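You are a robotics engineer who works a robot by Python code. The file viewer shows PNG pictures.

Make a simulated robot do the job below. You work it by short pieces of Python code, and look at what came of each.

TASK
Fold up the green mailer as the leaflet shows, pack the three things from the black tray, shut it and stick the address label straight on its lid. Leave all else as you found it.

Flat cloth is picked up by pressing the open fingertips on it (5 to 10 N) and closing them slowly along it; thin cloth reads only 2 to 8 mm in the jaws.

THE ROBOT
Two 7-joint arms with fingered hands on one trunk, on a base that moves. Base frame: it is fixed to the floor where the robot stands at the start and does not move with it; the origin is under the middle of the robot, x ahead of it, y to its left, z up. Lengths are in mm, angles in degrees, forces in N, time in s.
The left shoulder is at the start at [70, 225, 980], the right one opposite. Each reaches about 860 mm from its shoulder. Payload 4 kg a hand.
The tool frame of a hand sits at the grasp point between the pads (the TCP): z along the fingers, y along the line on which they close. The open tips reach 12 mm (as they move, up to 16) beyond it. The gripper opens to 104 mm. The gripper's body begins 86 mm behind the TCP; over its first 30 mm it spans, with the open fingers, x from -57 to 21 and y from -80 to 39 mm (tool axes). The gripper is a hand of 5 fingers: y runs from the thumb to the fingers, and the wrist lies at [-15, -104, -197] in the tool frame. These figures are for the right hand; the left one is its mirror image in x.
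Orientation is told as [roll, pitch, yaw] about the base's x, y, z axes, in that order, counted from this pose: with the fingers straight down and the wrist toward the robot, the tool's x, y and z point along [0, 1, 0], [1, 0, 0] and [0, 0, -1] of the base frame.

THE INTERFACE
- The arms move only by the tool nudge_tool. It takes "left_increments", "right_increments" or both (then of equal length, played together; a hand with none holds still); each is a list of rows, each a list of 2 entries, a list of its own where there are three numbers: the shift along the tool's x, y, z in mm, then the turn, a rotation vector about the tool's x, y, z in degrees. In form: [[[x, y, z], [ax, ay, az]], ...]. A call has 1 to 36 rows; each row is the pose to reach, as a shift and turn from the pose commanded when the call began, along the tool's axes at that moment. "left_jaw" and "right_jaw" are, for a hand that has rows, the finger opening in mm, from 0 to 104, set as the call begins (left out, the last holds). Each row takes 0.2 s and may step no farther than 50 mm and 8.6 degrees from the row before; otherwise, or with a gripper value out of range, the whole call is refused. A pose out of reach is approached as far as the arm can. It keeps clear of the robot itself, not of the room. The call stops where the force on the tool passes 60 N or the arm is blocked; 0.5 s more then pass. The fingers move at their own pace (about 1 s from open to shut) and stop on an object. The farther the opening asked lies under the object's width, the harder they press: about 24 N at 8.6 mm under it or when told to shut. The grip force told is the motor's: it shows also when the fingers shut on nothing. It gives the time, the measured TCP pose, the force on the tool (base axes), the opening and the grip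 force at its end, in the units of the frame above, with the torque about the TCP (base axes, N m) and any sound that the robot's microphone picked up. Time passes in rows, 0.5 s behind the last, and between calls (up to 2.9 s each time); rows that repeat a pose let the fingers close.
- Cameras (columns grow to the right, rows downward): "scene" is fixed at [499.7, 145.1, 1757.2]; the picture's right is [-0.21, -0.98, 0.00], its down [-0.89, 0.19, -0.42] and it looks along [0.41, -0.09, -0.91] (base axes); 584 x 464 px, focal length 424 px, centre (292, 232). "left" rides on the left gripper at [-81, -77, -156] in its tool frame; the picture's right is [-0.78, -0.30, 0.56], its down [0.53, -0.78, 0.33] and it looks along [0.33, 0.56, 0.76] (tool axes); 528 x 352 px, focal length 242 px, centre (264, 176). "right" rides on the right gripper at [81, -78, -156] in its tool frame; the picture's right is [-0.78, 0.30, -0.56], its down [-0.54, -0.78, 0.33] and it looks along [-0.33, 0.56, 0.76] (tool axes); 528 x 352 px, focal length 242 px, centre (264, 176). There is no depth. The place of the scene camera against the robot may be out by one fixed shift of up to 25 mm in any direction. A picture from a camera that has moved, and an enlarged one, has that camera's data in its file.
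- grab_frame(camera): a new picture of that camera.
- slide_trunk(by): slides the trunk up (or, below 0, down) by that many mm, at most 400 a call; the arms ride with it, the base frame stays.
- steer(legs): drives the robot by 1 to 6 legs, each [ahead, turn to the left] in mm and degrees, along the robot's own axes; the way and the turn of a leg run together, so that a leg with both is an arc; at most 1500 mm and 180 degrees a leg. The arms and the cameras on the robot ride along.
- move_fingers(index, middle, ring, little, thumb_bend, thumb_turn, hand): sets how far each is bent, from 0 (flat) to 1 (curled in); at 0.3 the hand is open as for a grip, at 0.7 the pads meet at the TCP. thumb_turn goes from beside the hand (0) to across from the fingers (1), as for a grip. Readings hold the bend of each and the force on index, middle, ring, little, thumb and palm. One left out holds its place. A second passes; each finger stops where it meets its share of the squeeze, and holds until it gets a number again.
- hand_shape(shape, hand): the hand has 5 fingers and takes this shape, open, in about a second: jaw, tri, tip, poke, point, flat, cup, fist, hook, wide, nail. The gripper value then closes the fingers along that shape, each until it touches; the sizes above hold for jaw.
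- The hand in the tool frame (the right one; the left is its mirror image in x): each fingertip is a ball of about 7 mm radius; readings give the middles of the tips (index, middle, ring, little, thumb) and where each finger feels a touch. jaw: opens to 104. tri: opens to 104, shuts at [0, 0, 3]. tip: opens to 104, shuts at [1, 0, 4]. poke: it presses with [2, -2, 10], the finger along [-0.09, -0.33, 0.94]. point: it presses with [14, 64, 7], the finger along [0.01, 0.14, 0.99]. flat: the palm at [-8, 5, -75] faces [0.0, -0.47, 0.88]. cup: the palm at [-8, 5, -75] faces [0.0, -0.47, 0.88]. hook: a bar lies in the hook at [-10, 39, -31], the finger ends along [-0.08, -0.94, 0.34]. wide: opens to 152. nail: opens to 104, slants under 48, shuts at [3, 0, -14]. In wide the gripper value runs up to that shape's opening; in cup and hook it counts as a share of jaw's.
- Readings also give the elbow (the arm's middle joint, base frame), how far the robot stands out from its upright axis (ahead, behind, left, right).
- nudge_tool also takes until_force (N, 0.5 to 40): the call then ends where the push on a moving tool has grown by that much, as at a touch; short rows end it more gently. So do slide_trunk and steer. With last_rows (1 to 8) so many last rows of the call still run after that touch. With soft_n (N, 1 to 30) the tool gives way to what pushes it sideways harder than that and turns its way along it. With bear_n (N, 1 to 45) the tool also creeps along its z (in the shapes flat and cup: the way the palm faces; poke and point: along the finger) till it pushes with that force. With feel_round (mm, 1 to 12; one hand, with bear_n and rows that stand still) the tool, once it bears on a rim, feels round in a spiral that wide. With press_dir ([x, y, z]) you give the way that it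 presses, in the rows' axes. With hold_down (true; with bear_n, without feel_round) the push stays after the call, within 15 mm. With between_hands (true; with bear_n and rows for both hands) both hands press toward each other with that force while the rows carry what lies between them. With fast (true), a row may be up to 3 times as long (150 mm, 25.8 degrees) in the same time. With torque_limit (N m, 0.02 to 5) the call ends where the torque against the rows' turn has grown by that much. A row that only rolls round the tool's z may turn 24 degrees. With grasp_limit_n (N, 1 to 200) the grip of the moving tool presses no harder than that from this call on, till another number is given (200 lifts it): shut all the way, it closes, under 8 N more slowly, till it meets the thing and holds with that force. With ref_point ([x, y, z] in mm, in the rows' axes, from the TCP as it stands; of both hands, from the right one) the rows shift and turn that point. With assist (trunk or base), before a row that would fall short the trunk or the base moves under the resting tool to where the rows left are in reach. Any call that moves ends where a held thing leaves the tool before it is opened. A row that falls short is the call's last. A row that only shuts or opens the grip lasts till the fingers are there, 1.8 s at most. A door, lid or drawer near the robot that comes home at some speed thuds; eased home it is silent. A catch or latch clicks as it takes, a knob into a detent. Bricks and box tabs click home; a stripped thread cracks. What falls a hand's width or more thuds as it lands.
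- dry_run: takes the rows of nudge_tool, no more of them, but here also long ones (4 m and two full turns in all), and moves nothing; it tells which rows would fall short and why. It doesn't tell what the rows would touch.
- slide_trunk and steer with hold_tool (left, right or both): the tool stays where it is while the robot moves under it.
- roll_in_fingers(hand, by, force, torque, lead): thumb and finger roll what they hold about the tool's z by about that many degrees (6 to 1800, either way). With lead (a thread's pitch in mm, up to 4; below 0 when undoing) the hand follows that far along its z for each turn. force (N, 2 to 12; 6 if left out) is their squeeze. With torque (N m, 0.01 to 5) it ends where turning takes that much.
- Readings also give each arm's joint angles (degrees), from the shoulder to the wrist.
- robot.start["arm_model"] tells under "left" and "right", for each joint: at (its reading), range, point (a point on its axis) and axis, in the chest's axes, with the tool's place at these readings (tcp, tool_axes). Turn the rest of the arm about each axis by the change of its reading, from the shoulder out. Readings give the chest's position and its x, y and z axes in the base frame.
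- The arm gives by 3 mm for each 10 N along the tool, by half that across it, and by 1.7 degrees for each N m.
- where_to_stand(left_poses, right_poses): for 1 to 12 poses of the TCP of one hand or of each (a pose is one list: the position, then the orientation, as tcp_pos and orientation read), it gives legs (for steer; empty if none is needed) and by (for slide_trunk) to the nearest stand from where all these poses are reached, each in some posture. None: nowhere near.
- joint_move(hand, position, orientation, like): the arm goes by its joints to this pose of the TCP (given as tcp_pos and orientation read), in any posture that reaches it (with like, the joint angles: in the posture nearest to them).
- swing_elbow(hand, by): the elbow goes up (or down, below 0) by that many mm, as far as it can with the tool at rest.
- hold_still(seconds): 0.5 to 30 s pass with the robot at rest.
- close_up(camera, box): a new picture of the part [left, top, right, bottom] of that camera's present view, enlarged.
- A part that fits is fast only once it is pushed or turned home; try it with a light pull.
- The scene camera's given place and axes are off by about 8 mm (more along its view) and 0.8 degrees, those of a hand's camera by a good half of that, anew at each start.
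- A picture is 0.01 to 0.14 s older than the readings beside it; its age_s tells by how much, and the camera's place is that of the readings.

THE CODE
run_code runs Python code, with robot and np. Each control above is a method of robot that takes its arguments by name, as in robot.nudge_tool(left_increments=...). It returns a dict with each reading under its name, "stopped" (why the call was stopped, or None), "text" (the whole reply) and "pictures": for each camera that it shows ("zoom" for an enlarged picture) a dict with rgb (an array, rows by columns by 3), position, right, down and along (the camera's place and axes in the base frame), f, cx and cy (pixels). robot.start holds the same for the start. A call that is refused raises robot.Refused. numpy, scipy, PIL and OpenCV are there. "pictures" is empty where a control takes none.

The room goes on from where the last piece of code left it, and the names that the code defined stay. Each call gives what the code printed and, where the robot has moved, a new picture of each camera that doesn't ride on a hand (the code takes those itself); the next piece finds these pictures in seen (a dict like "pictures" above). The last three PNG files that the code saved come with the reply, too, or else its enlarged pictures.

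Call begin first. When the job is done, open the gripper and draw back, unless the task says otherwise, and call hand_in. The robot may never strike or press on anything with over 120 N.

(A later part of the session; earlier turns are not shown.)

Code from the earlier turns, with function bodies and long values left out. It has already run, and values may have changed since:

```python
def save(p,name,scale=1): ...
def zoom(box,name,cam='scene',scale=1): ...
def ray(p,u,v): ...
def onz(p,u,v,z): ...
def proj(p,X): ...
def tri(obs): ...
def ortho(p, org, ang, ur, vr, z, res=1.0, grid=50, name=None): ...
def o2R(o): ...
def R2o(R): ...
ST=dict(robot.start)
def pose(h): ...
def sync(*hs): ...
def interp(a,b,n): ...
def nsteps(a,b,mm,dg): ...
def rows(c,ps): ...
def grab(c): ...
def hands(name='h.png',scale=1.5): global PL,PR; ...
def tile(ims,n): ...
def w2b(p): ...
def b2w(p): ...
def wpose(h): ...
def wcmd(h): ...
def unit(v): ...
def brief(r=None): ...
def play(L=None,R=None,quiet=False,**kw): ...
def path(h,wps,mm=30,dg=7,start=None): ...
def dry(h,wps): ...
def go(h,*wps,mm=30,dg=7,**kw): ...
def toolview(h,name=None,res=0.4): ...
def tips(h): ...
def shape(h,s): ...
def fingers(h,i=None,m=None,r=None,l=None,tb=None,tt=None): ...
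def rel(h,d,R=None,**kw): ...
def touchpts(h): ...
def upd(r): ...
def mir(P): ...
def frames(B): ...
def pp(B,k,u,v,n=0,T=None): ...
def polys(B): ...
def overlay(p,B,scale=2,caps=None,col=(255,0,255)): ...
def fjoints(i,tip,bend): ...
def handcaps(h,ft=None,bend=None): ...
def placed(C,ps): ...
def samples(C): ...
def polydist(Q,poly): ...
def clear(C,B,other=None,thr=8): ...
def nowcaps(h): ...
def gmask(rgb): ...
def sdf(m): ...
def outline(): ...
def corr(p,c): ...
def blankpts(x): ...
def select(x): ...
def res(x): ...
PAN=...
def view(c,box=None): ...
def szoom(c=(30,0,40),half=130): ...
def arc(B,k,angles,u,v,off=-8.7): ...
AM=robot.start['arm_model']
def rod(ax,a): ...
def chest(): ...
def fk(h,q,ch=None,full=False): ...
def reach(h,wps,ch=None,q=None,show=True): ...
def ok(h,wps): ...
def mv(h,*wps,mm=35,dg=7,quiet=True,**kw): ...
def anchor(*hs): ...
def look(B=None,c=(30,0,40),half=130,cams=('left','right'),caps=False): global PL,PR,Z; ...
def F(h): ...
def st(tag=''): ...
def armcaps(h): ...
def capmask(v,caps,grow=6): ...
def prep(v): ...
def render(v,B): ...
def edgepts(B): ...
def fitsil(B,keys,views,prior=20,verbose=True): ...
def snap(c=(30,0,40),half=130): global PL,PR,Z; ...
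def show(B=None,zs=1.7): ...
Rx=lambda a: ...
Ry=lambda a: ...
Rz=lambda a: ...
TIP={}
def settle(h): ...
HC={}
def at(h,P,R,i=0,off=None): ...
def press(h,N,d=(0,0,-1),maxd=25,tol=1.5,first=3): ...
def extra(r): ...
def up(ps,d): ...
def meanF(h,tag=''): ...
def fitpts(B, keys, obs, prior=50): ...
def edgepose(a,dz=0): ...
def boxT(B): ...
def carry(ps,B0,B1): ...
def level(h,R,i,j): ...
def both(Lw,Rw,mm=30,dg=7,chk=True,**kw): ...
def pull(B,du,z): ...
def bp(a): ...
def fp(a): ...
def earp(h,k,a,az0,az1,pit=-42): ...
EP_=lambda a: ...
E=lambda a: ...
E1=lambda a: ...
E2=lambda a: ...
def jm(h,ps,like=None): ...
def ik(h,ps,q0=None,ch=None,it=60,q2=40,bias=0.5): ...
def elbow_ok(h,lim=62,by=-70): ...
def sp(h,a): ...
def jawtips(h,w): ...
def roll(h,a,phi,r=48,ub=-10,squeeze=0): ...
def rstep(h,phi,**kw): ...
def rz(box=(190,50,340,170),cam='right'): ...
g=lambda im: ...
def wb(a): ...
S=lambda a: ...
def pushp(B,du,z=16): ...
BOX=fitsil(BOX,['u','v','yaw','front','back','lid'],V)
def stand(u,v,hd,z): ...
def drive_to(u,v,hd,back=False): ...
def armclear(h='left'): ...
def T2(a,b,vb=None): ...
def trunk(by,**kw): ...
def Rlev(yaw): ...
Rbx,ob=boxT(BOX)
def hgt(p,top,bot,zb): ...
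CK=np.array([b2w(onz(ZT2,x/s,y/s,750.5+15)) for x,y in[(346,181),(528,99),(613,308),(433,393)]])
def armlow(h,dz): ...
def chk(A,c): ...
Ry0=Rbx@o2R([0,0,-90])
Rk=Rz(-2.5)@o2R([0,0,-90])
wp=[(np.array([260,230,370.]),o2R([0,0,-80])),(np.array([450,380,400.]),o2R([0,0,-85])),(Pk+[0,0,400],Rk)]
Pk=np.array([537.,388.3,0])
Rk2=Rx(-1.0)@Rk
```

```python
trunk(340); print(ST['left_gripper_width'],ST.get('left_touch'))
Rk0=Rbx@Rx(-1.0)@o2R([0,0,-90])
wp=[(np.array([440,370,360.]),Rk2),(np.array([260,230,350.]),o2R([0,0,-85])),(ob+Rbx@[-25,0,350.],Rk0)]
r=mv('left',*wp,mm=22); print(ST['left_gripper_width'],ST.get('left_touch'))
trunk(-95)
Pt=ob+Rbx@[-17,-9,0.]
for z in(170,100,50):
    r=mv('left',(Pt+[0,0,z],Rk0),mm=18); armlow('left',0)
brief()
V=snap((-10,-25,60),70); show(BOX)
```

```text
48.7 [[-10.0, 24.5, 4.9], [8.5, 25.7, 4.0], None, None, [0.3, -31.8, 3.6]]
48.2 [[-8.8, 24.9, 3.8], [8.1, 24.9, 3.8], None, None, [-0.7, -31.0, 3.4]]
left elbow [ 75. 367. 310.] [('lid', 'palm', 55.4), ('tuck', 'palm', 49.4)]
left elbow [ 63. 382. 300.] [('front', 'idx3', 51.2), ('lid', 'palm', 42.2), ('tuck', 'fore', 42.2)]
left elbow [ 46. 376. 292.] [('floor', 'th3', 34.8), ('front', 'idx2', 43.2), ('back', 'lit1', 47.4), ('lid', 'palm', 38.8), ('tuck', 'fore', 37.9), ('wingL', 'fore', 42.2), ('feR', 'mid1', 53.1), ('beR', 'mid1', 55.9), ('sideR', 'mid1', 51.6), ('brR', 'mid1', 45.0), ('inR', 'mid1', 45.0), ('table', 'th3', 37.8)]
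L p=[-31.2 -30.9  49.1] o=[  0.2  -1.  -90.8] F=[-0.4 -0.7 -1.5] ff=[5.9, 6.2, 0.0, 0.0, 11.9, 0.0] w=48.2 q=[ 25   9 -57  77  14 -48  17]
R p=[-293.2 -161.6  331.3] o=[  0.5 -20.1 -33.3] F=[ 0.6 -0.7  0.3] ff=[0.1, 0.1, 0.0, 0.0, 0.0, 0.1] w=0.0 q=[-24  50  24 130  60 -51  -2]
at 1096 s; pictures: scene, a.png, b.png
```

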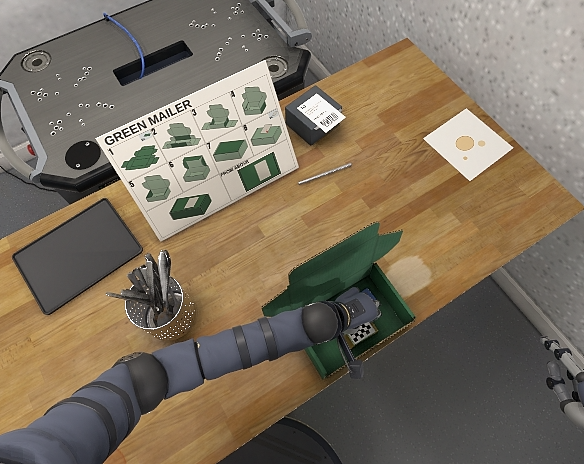

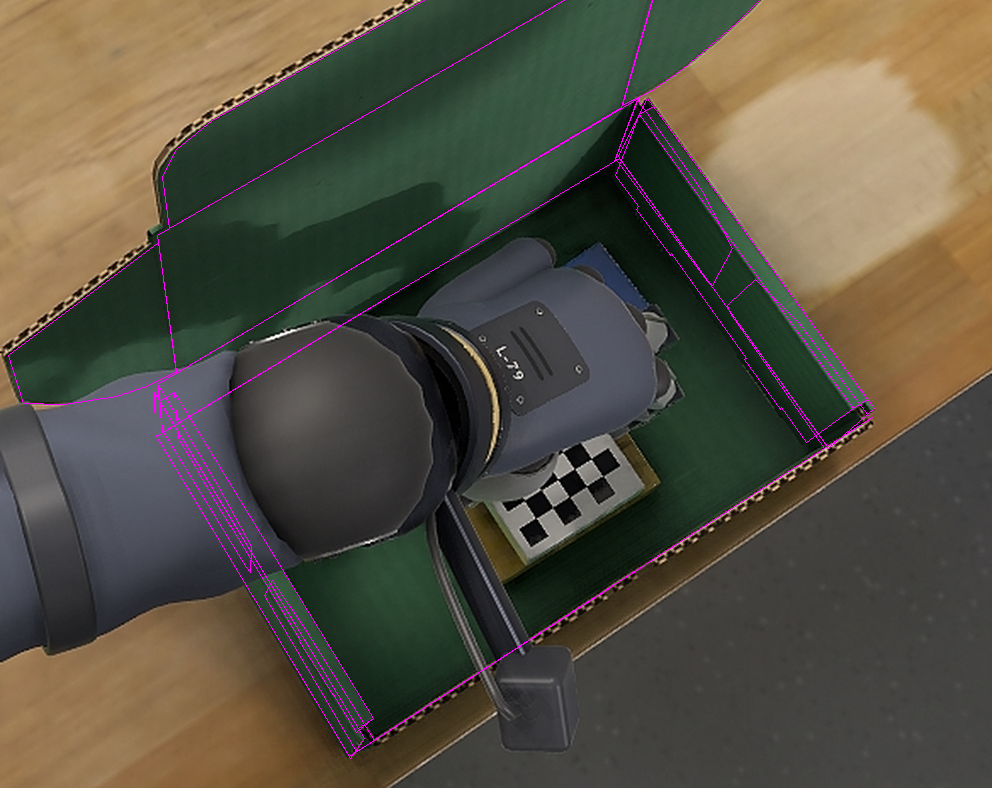

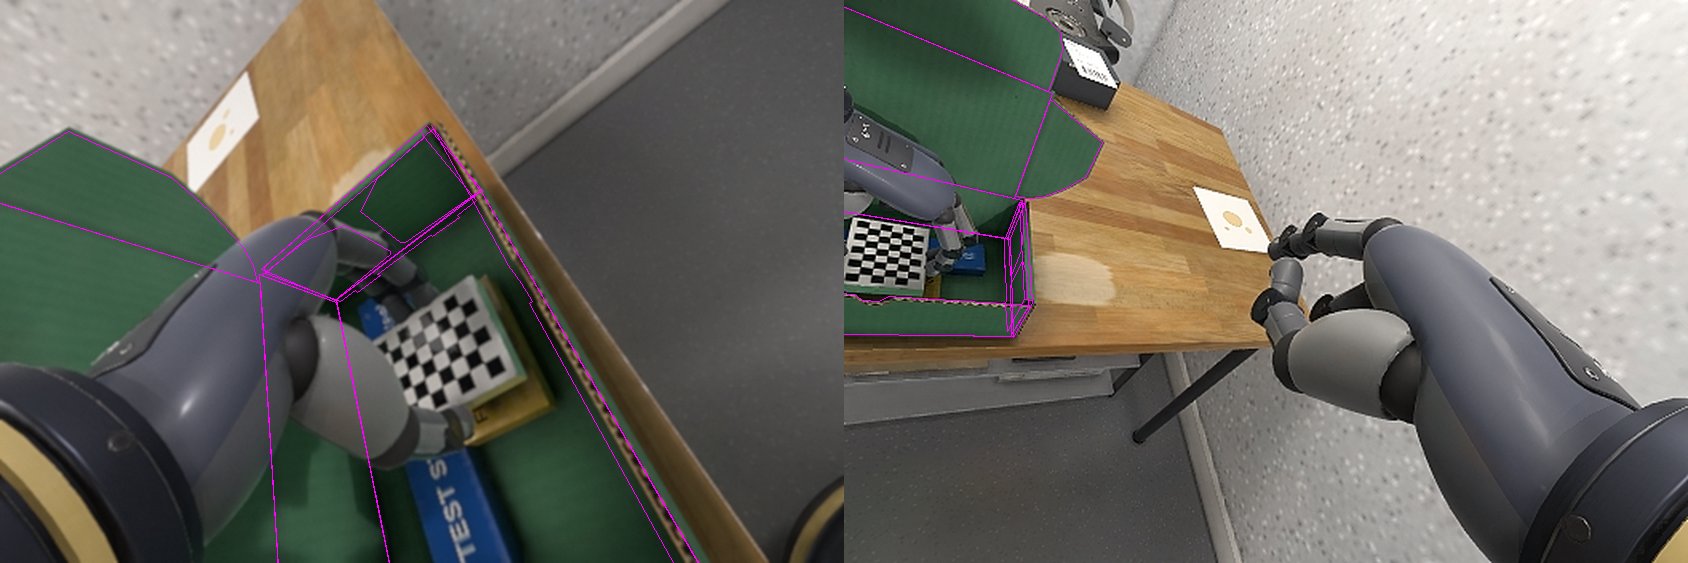

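```python
Pt=ob+Rbx@[-18,-10,0.]
r=mv('left',(Pt+[0,0,38],Rk0),mm=6)
r=go('left',(Pt+[0,0,26],Rk0),mm=1.0,until_force=2.5,quiet=True); meanF('left','down'); print(wpose('left')[0],tips('left').round(1))
if wpose('left')[0][2]<33:
    p0,R0_=wcmd('left')
    r=play(L=[(p0+[0,0,0.7],R0_)]*5,left_jaw=72,quiet=True); st('open')
    r=mv('left',(p0+[0,0,25],R0_),(p0+[-15,10,150],R0_),mm=12)
    trunk(100)
    r=mv('left',(np.array([-90,120,330.]),R0_),mm=25)
V=snap((-10,-25,60),70); show(BOX); brief()
```

```text
down | L F [ 0.2  0.4 -0.1] [5.8, 6.0, 0.0, 0.0, 12.0, 0.0] | R F [0.2 0.1 0.1] [0.0, 0.1, 0.1, 0.1, 0.1, 0.0]
[-33.42 -34.22  31.4 ] [[-42.7 -64.9  27.6]
 [-26.7 -64.4  28.5]
 [ -8.4 -28.9  97.3]
 [  3.5 -28.  101.9]
 [-33.1   1.8  27.6]]
open | L F [-0.   0.1 -0.4] [0.1, 0.1, 0.0, 0.1, 0.0, 0.0] | R F [0.2 0.1 0.1] [0.0, 0.0, 0.0, 0.0, 0.0, 0.0]
L p=[-88.1 121.9 330.1] o=[  0.2  -1.1 -90.7] F=[ 0.6 -0.   0.3] ff=[0.0, 0.0, 0.0, 0.1, 0.0, 0.0] w=73.1 q=[ 15  22 -57 133   9 -86  29]
R p=[-293.7 -162.1  428.9] o=[  0.3 -20.2 -33.3] F=[0.1 0.3 0.8] ff=[0.0, 0.0, 0.0, 0.0, 0.1, 0.0] w=0.0 q=[-24  50  24 130  60 -51  -2]
at 1109 s; pictures: scene, a.png, b.png
```

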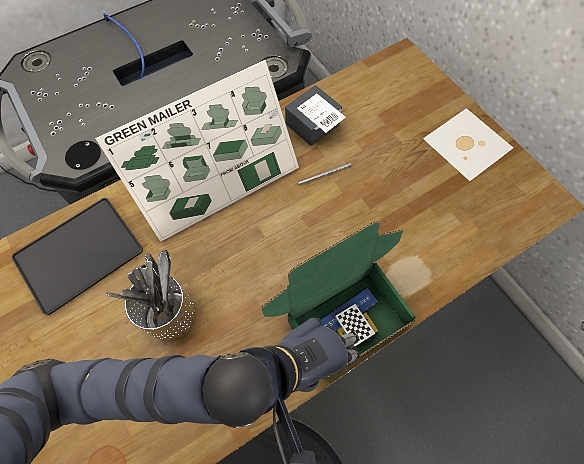

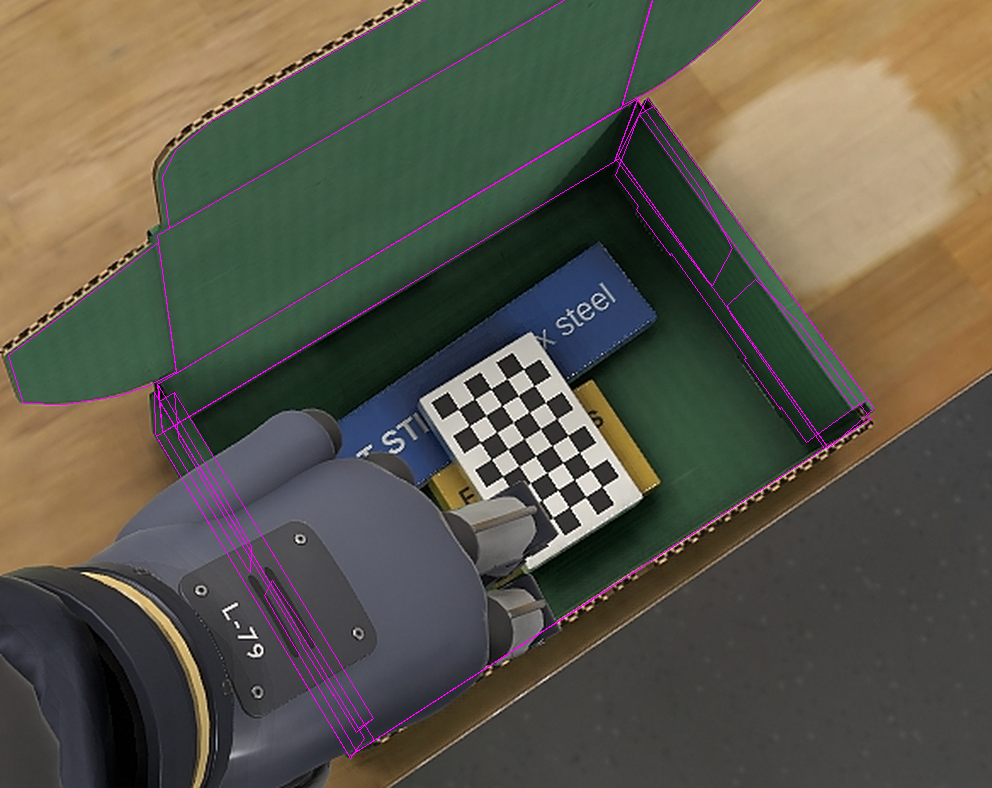

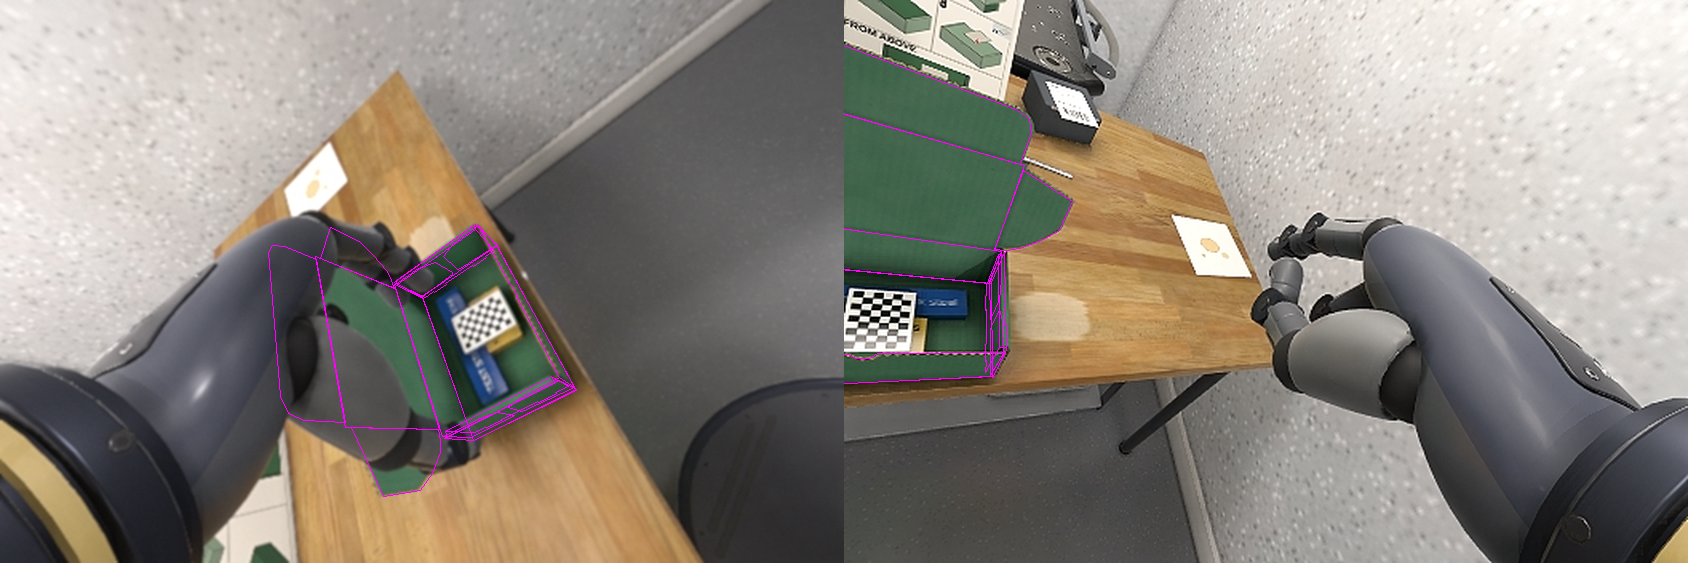

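```python
a=view('scene',[165,145,235,200]);b=view('scene',[205,115,295,187]);c=view('scene',[165,145,295,240])
save(a,'a.png',1.6);save(b,'b.png',1.6);save(c,'c.png',1.6)
print(BOX); 
for k in('lid','tuck','wingL','front','inL','back','sideL','brL'): print(k,PAN[k])
```

```text
{'u': -15.8, 'v': -25.1, 'yaw': -0.9, 'z': 1.5, 'front': 87.1, 'back': 87.4, 'lid': -2.4, 'wingR': 7, 'wingL': 0, 'tuck': 0, 'feR': 90, 'beR': 90, 'beL': 90, 'feL': 90, 'sideL': 90, 'brL': 90, 'inL': 90, 'sideR': 90, 'brR': 90, 'inR': 90}
lid ('back', (np.float64(144.7829600394117), np.float64(0.0)), (0, -1, 0), [(np.float64(144.7829600394117), np.float64(-106.86361336242292)), (np.float64(288.5810019833172), np.float64(-106.86361336242292)), (np.float64(288.5810019833172), np.float64(106.86361336242292)), (np.float64(144.7829600394117), np.float64(106.86361336242292))])
tuck ('lid', (np.float64(288.5810019833172), np.float64(0.0)), (0, -1, 0), [(np.float64(288.5810019833172), np.float64(-102.43148193264503)), (np.float64(332.9023162810963), np.float64(-102.43148193264503)), (np.float64(347.67608771368936), np.float64(-96.52197335960781)), (np.float64(353.58559628672657), np.float64(-82.73312002252098)), (np.float64(353.58559628672657), np.float64(82.73312002252098)), (np.float64(347.67608771368936), np.float64(96.52197335960781)), (np.float64(332.9023162810963), np.float64(102.43148193264503)), (np.float64(288.5810019833172), np.float64(102.43148193264503))])
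wingL ('lid', (np.float64(0.0), np.float64(106.86361336242292)), (1, 0, 0), [(np.float64(146.7527962304241), np.float64(106.86361336242292)), (np.float64(149.70755051694272), np.float64(120.16000765175666)), (np.float64(157.58689528099234), np.float64(132.96394289333728)), (np.float64(182.2098476686474), np.float64(153.64722289896753)), (np.float64(207.81771815180866), np.float64(168.42099433156056)), (np.float64(260.01837721363734), np.float64(168.42099433156056)), (np.float64(281.6865753147738), np.float64(106.86361336242292))])
front ('floor', (np.float64(-73.86885716296516), np.float64(0.0)), (0, 1, 0), [(np.float64(-73.86885716296516), np.float64(-115.23541717422565)), (np.float64(-144.7829600394117), np.float64(-115.23541717422565)), (np.float64(-144.7829600394117), np.float64(-9.849180955062021)), (np.float64(-134.93377908434968), np.float64(-4.9245904775310105)), (np.float64(-134.93377908434968), np.float64(4.9245904775310105)), (np.float64(-144.7829600394117), np.float64(9.849180955062021)), (np.float64(-144.7829600394117), np.float64(115.23541717422565)), (np.float64(-73.86885716296516), np.float64(115.23541717422565))])
inL ('brL', (np.float64(0.0), np.float64(195.99870100573423)), (1, 0, 0), [(np.float64(-70.91410287644655), np.float64(195.99870100573423)), (np.float64(-67.95934858992794), np.float64(264.94296769116835)), (np.float64(-51.215740966322514), np.float64(264.94296769116835)), (np.float64(-51.215740966322514), np.float64(267.89772197768696)), (np.float64(-26.592788578667456), np.float64(267.89772197768696)), (np.float64(-26.592788578667456), np.float64(264.94296769116835)), (np.float64(26.592788578667456), np.float64(264.94296769116835)), (np.float64(26.592788578667456), np.float64(267.89772197768696)), (np.float64(51.215740966322514), np.float64(267.89772197768696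)), (np.float64(51.215740966322514), np.float64(264.94296769116835)), (np.float64(67.95934858992794), np.float64(264.94296769116835)), (np.float64(70.91410287644655), np.float64(195.99870100573423))])
back ('floor', (np.float64(73.86885716296516), np.float64(0.0)), (0, -1, 0), [(np.float64(73.86885716296516), np.float64(-115.23541717422565)), (np.float64(144.7829600394117), np.float64(-115.23541717422565)), (np.float64(144.7829600394117), np.float64(115.23541717422565)), (np.float64(73.86885716296516), np.float64(115.23541717422565))])
sideL ('floor', (np.float64(0.0), np.float64(118.19017146074425)), (1, 0, 0), [(np.float64(-74.85377525847136), np.float64(118.19017146074425)), (np.float64(-74.85377525847136), np.float64(189.10427433719082)), (np.float64(74.85377525847136), np.float64(189.10427433719082)), (np.float64(74.85377525847136), np.float64(118.19017146074425))])
brL ('sideL', (np.float64(0.0), np.float64(189.10427433719082)), (1, 0, 0), [(np.float64(-70.91410287644655), np.float64(189.10427433719082)), (np.float64(-70.91410287644655), np.float64(195.99870100573423)), (np.float64(70.91410287644655), np.float64(195.99870100573423)), (np.float64(70.91410287644655), np.float64(189.10427433719082))])
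at 1109 s; pictures: a.png, b.png, c.png
```

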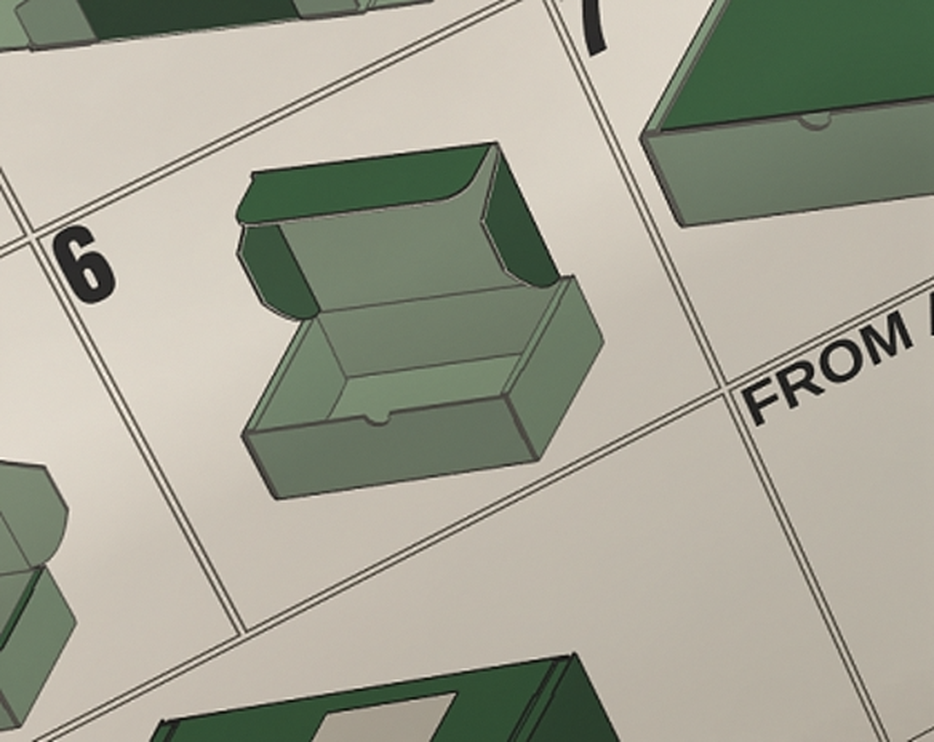

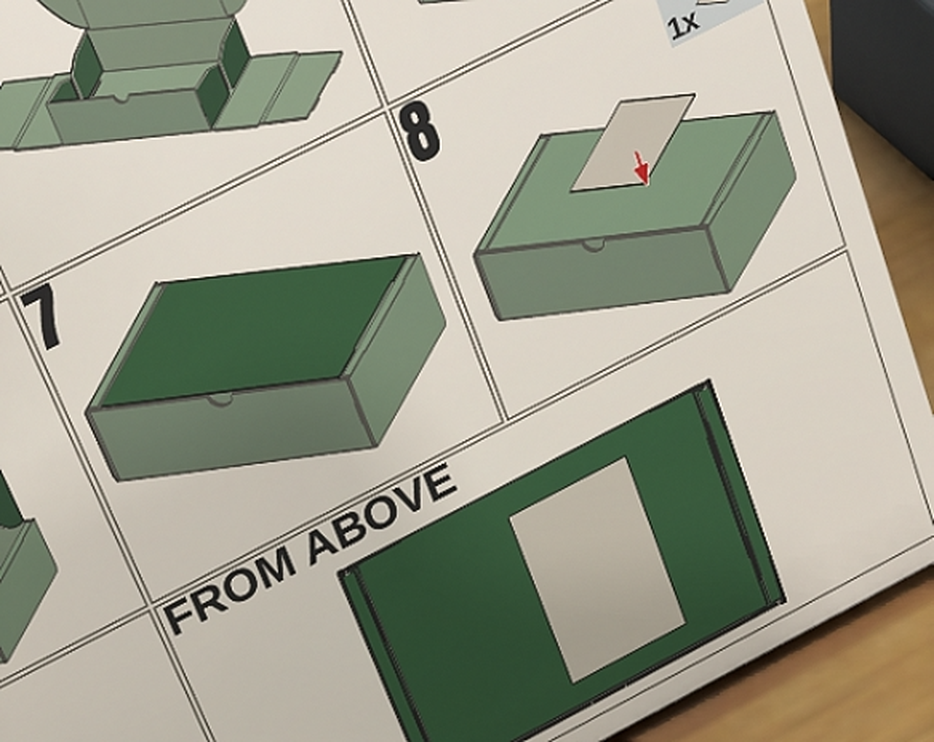

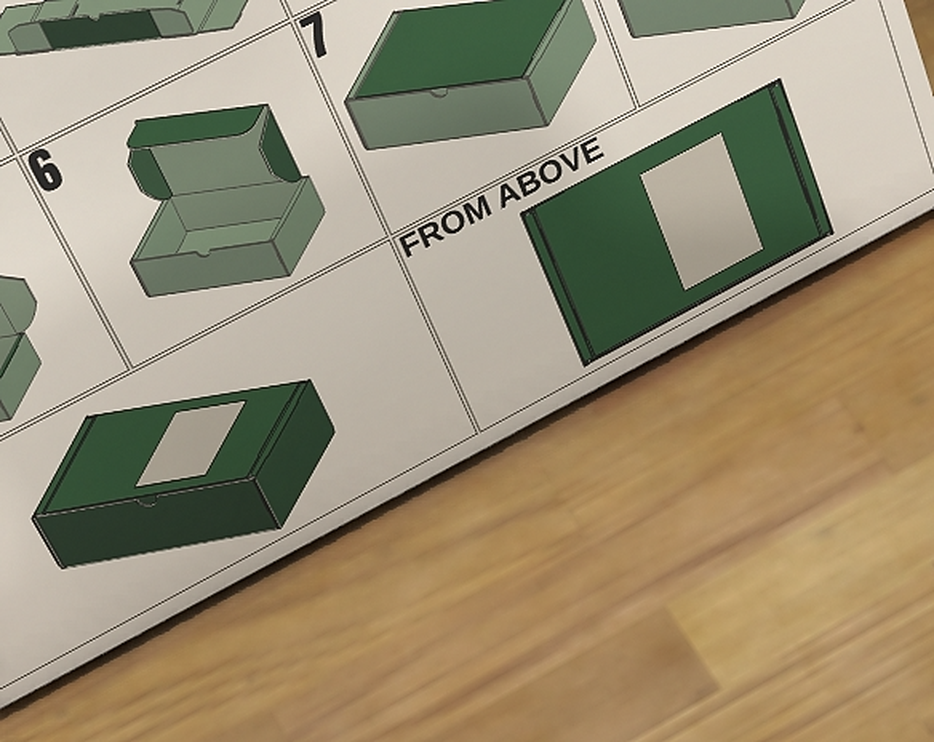

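```python
shape('left','point'); settle('left'); settle('right'); print(TIP)
def Rax(z,x):
    z=unit(np.array(z,float));x=np.array(x,float);x=unit(x-(x@z)*z);return np.c_[x,np.cross(z,x),z]
def Bw(**k): return {**BOX,**k}
RL=Rbx@Ry(-6)@Rax([np.cos(np.radians(40)),-np.sin(np.radians(40)),0],[0,0,-1])
SUP=lambda B,n=8.5:pp(B,'lid',288.6-24,10,n)
RR=Rbx@o2R([0,0,20])
TK=lambda B,th,s=50,n=-8.5,v=10:pp({**B,'tuck':th},'tuck',288.6+s,v,n)
CL=placed(HC['left'],at('left',SUP(BOX),RL))
for th in(0,30,60,80,97):
    CR=placed(HC['right'],at('right',TK(BOX,th),RR))
    print(th,'L',clear(CL,Bw(tuck=th),thr=12),'R',clear(CR,Bw(tuck=th),CL,thr=12))
def score(h,wps,ch,q0=None):
    q=np.array([30,35,-45,100,60,-60,0.] if q0 is None else q0);o=[]
    for w in wps:
        q,e=ik(h,w,q,ch);lo,hi=AM[h]['_r'].T;mg=np.minimum(q-lo,hi-q);o.append((round(e),round(mg.min()),int(mg.argmin()+1),round(q[1])))
    return o
for cu in(-480,-560,-640):
  for cz in(420,520,620):
    ch=(np.array([cu,-25,cz],float),Rz(0))
    print(cu,cz,score('left',[at('left',SUP(BOX),RL)],ch),score('right',[at('right',TK(BOX,t),RR) for t in(0,97)],ch))
```

```text
{'left': array([[-12.9,  62.9,  -0.2],
       [  9.5,  -6.7, -56.8],
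       [ 24.9,  -8.6, -63.1],
       [ 36.4,  -9.4, -67.1],
       [-18. ,  30.9, -27.3]]), 'right': array([[ 13.8,  63. ,  -0.4],
       [-11.1,  -7.3, -57.2],
       [-24.8,  -9.9, -61.6],
       [-36.9, -10.6, -66.9],
       [ 18.1,  30.7, -27.3]])}
0 L [('lid', 'idx3', -0.0)] R [('tuck', 'idx2', -4.2)]
30 L [('lid', 'idx3', -0.0)] R [('tuck', 'idx3', 0.0)]
60 L [('lid', 'idx3', -0.0)] R [('tuck', 'idx3', 0.0)]
80 L [('lid', 'idx3', -0.0)] R [('tuck', 'idx3', 0.0)]
97 L [('lid', 'idx3', -0.0), ('tuck', 'th2', -1.5)] R [('tuck', 'idx3', -0.0), ('other:th2', 'idx3', 10.0)]
-480 420 [(0, 38, 4, 19)] [(0, 30, 4, 31), (0, 17, 4, 32)]
-480 520 [(0, 39, 2, 16)] [(0, 30, 4, 31), (0, 20, 4, 32)]
-480 620 [(0, 30, 2, 7)] [(0, 37, 4, 30), (0, 30, 4, 31)]
-560 420 [(0, 39, 2, 16)] [(0, 43, 6, 27), (0, 33, 4, 30)]
-560 520 [(0, 35, 2, 12)] [(0, 47, 6, 27), (0, 36, 4, 30)]
-560 620 [(0, 24, 2, 1)] [(0, 48, 2, 25), (0, 44, 4, 28)]
-640 420 [(0, 35, 2, 12)] [(0, 43, 2, 20), (0, 47, 6, 26)]
-640 520 [(0, 29, 2, 6)] [(0, 42, 2, 19), (0, 48, 2, 25)]
-640 620 [(9, 5, 4, -16)] [(0, 40, 2, 17), (0, 45, 2, 22)]
at 1112 s; pictures: scene
```

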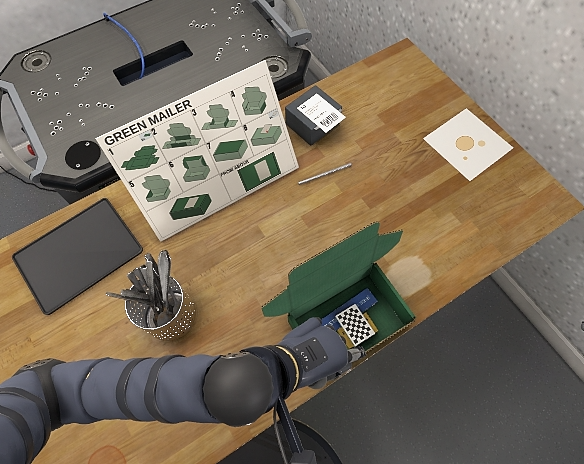

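```python
r=drive_to(-520,-25,0)
V=snap((0,-25,100),80); B2=fitsil(BOX,['u','v','yaw','back','lid','wingL','wingR','tuck'],V); show(B2)
```

```text
[[  0. -66.]
 [476.   0.]
 [  0. 119.]]
L p=[-183.5  -47.   330. ] o=[  0.2  -0.9 -40.5] F=[-0.2 -0.6  0.1] ff=[0.0, 0.0, 0.0, 0.1, 0.0, 0.1] w=0.0 q=[ 15  22 -57 133   9 -87  29]
R p=[ -97.2 -385.5  429. ] o=[  0.3 -20.2  17. ] F=[-0.4  0.8 -0.3] ff=[0.0, 0.1, 0.0, 0.0, 0.0, 0.0] w=0.0 q=[-24  50  24 130  60 -51  -2]
[-522.05  -28.2   687.6 ] -2.648838198272709 [503.0, 270.0, 409.0, 559.0]
{'u': -15.4, 'v': -25.2, 'yaw': -1.0, 'back': 87.0, 'lid': -2.7, 'wingL': 2.1, 'wingR': 8.8, 'tuck': 2.9} res 0.64 [365, 227, 129]
at 1123 s; pictures: scene, a.png, b.png
```

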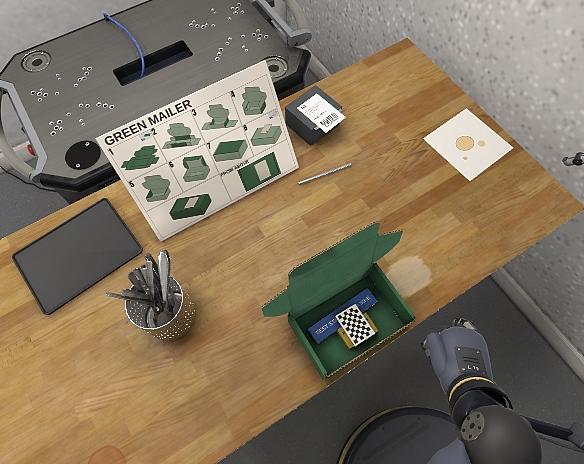

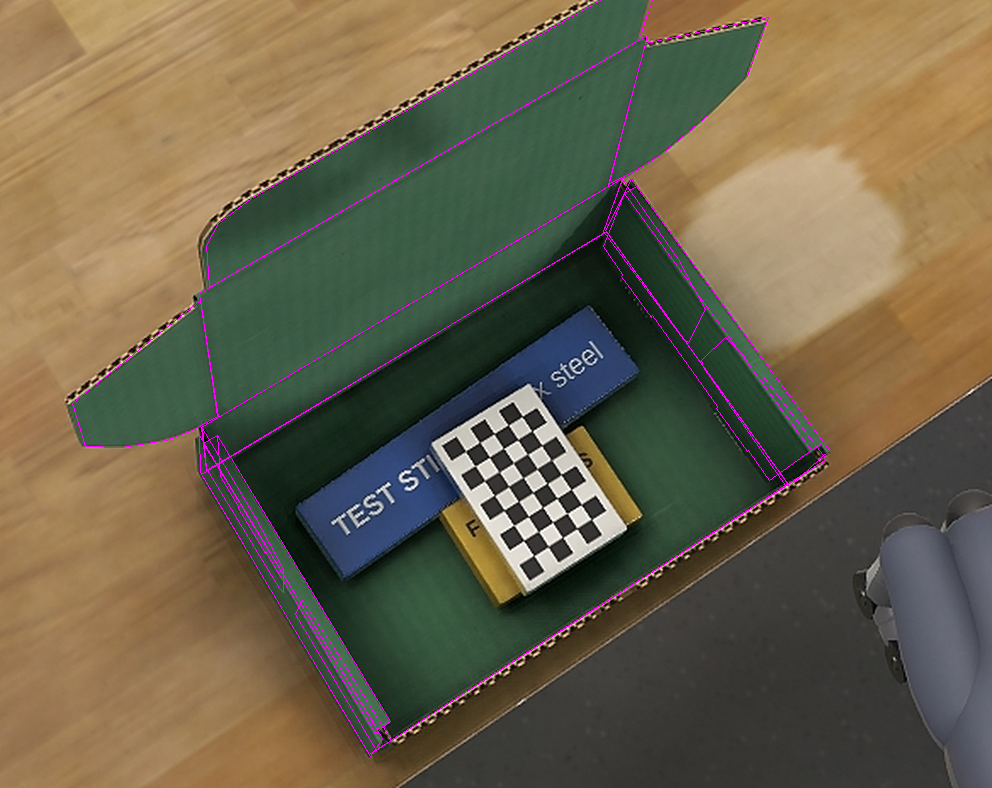

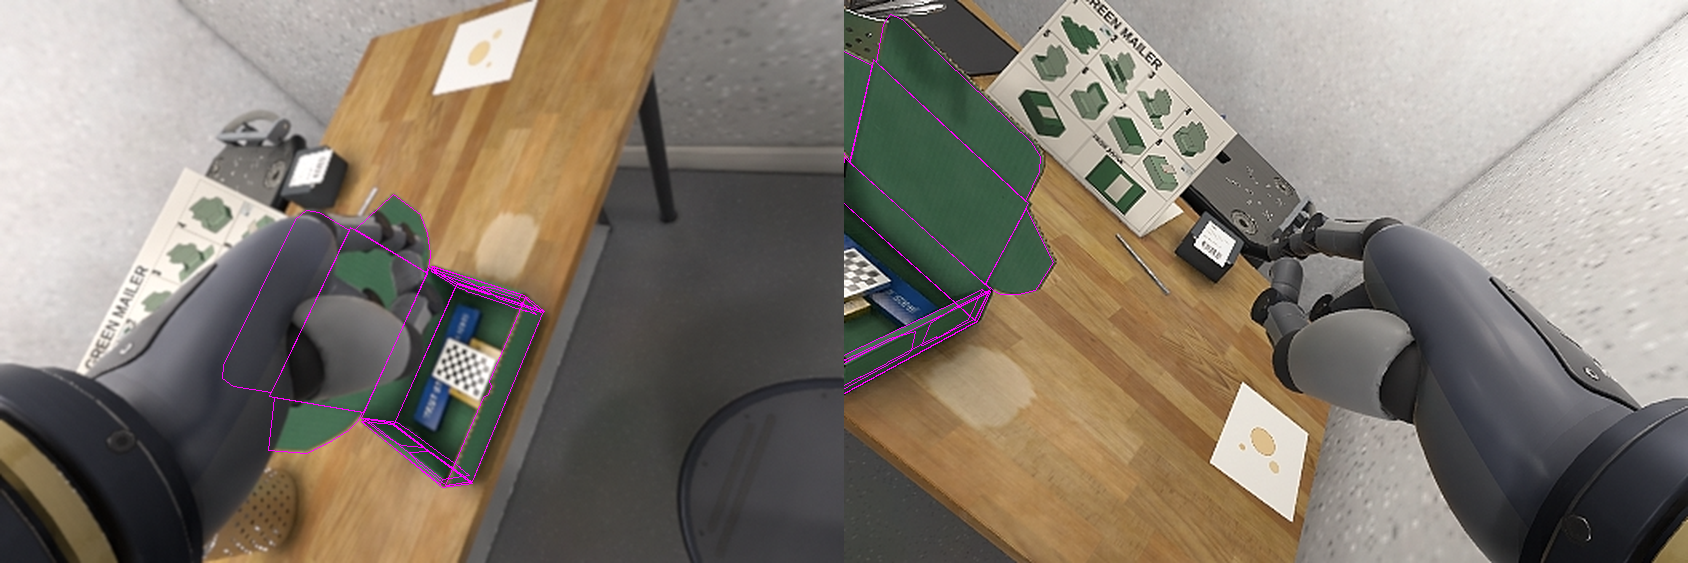

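```python
BOX={**BOX,'u':-15.6,'v':-25.2,'yaw':-1.0,'back':87.2,'lid':-2.6,'tuck':1.5,'wingL':1,'wingR':8}; Rbx,ob=boxT(BOX)
RL=Rbx@Ry(-14)@Rax([np.cos(np.radians(40)),-np.sin(np.radians(40)),0],[0,0,-1])
RRt=lambda th:Rbx@Ry(12*max(0,1-th/50))@o2R([0,0,20])
print(clear(placed(HC['left'],at('left',SUP(BOX),RL)),Bw(tuck=97),thr=15),clear(placed(HC['right'],at('right',TK(BOX,0),RRt(0))),Bw(tuck=0),thr=15))
Lpre=at('left',SUP(BOX,70)+[0,0,200],RL); Rpre=at('right',TK(BOX,0,n=-20)+[0,0,270],RRt(0))
r=mv('left',Lpre,mm=30,dg=7); r=mv('right',(np.array([-40,-250,520.]),o2R([0,-5,20])),Rpre)
brief(); armlow('left',-200); armlow('right',-200)
```

```text
[('front', 'flange', 9.5), ('lid', 'idx3', -0.0), ('tuck', 'th2', 6.8)] [('tuck', 'idx2', -0.7)]
L p=[-34.4 -61.3 377.4] o=[-100.6   -9.    49.8] F=[-1.   0.1  0.1] ff=[0.1, 0.1, 0.0, 0.0, 0.0, 0.1] w=0.0 q=[-13  -5 -30  92  44  35  33]
R p=[ 46.  -49.2 544.9] o=[ 4.1 11.2 19.5] F=[-0.1 -0.3 -0.5] ff=[0.0, 0.0, 0.0, 0.0, 0.1, 0.0] w=0.0 q=[  71   11  -50   88   52 -101   37]
left elbow [-496.  158.  162.] [('front', 'palm', 34.5)]
right elbow [-153. -321.  394.] [('tuck', 'idx3', 48.8)]
at 1131 s; pictures: scene
```

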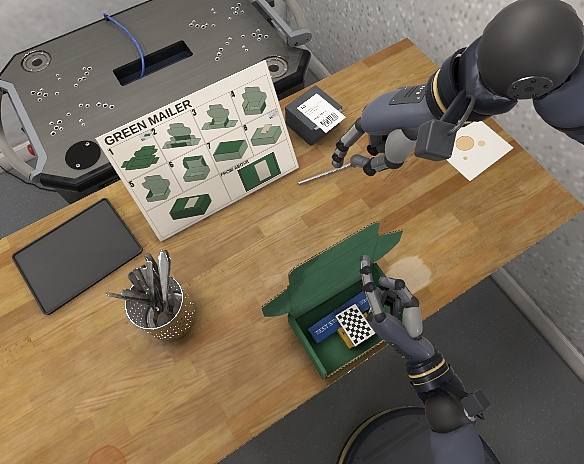

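```python
trunk(-195)
RL=Rbx@Ry(-10)@Rax([np.cos(np.radians(40)),-np.sin(np.radians(40)),0],[0,0,-1])
SUP=lambda B,n=8.5:pp(B,'lid',288.6-26,10,n)
settle('left');settle('right')
print(clear(placed(HC['left'],at('left',SUP(BOX),RL)),Bw(tuck=97),thr=25))
r=both([at('left',SUP(BOX,40),RL),at('left',SUP(BOX,10),RL)],[at('right',TK(BOX,0,n=-20)+[0,0,40],RRt(0)),at('right',TK(BOX,0,n=-14),RRt(0))],mm=12)
meanF('left','ready'); print(tips('left')[0],tips('right')[0])
V=snap((30,-25,200),80); show(BOX)
```

```text
[('front', 'flange', 21.6), ('lid', 'idx3', 0.0), ('tuck', 'th2', 4.6)]
ready | L F [ 0.2 -0.2  0. ] [0.0, 0.0, 0.1, 0.0, 0.0, 0.0] | R F [ 0.  -0.4  0.2] [0.1, 0.0, 0.0, 0.0, 0.1, 0.1]
[ 61.87 -15.77 189.28] [ 94.11 -17.68 263.31]
at 1139 s; pictures: scene, a.png, b.png
```

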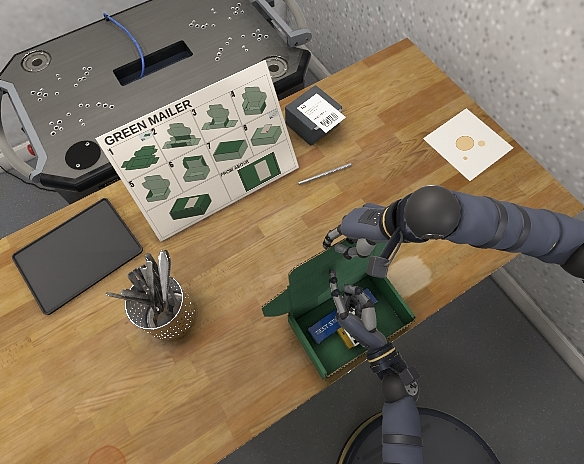

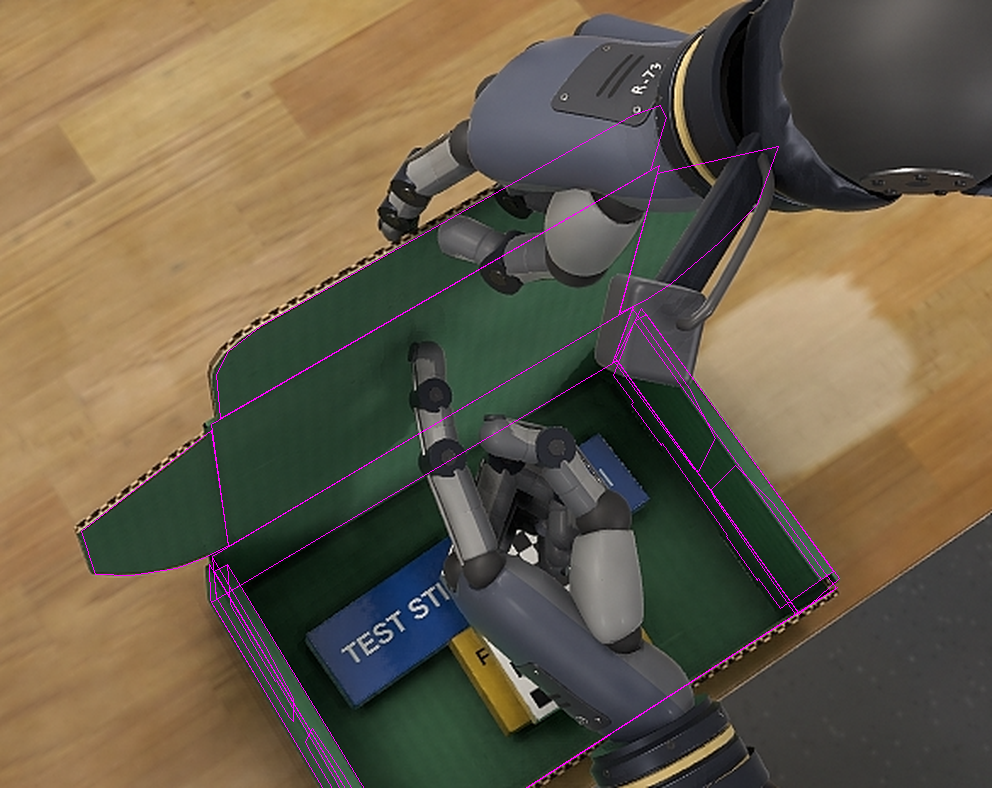

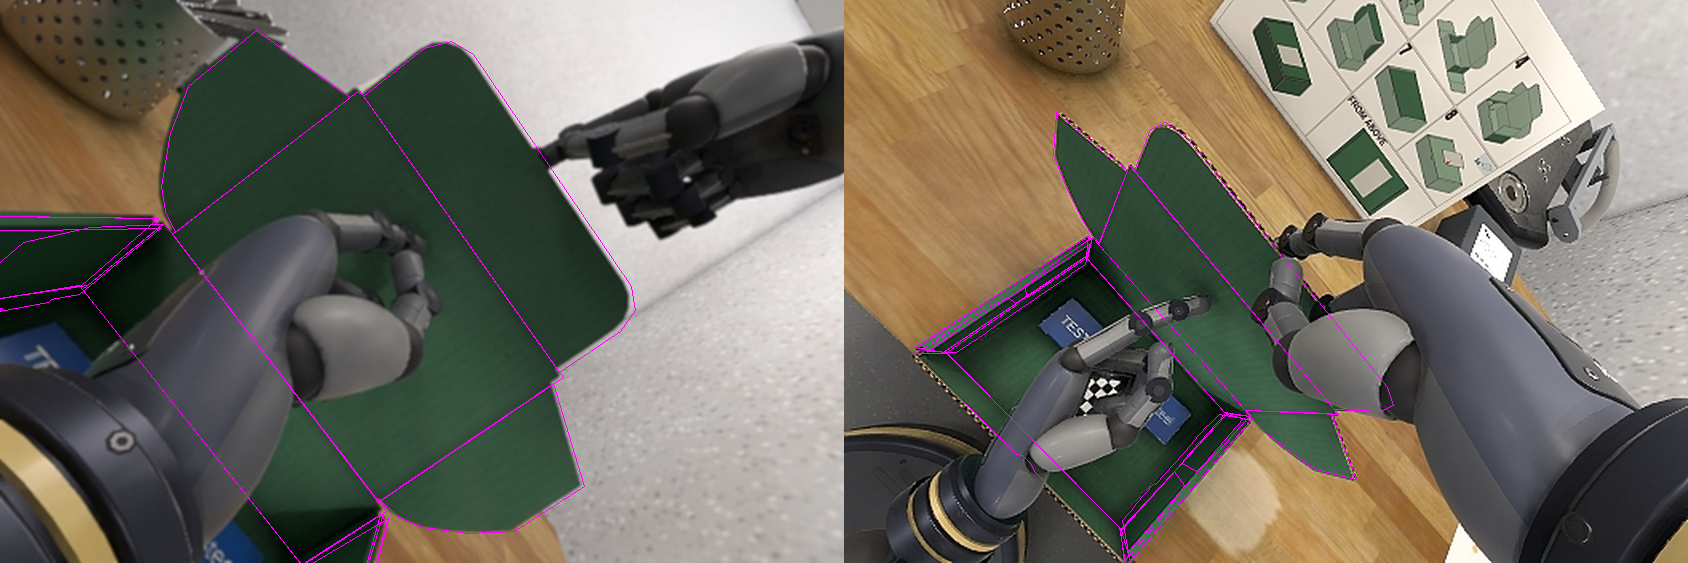

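```python
th0=0
def tuckto(a,b,step=3):
    n=max(1,int(abs(b-a)/step)); return play(R=[at('right',TK(BOX,t),RRt(t)) for t in np.linspace(a,b,n+1)[1:]],quiet=True)
for t in(5,15,30,50):
    r=tuckto(th0,t); th0=t; meanF('right',t)
    if r['stopped']: brief(r); break
V=snap((30,-25,200),80); B2=fitsil(Bw(tuck=45),['u','v','yaw','back','lid','tuck'],V); show(B2)
```

```text
5 | L F [-0.6 -0.1 -0.3] [1.2, 0.0, 0.1, 0.0, 0.0, 0.1] | R F [ 0.6  0.2 -0. ] [0.8, 0.1, 0.0, 0.0, 0.0, 0.1]
15 | L F [-3.5  0.2  0.1] [3.1, 0.0, 0.0, 0.1, 0.0, 0.1] | R F [2.3 0.5 0.2] [2.1, 0.0, 0.1, 0.0, 0.0, 0.1]
30 | L F [-6.2 -1.2 -0. ] [6.8, 0.0, 0.0, 0.0, 0.1, 0.1] | R F [4.4 0.2 1.4] [4.8, 0.0, 0.1, 0.1, 0.0, 0.0]
50 | L F [-6.7 -0.9 -1.1] [6.2, 0.1, 0.1, 0.0, 0.0, 0.0] | R F [4.8 1.4 2.9] [5.2, 0.0, 0.1, 0.0, 0.0, 0.0]
{'u': 7.4, 'v': -22.0, 'yaw': -4.5, 'back': 89.2, 'lid': 8.4, 'tuck': 23.7} res 0.7 [155, 139, 279]
at 1147 s; pictures: scene, a.png, b.png
```

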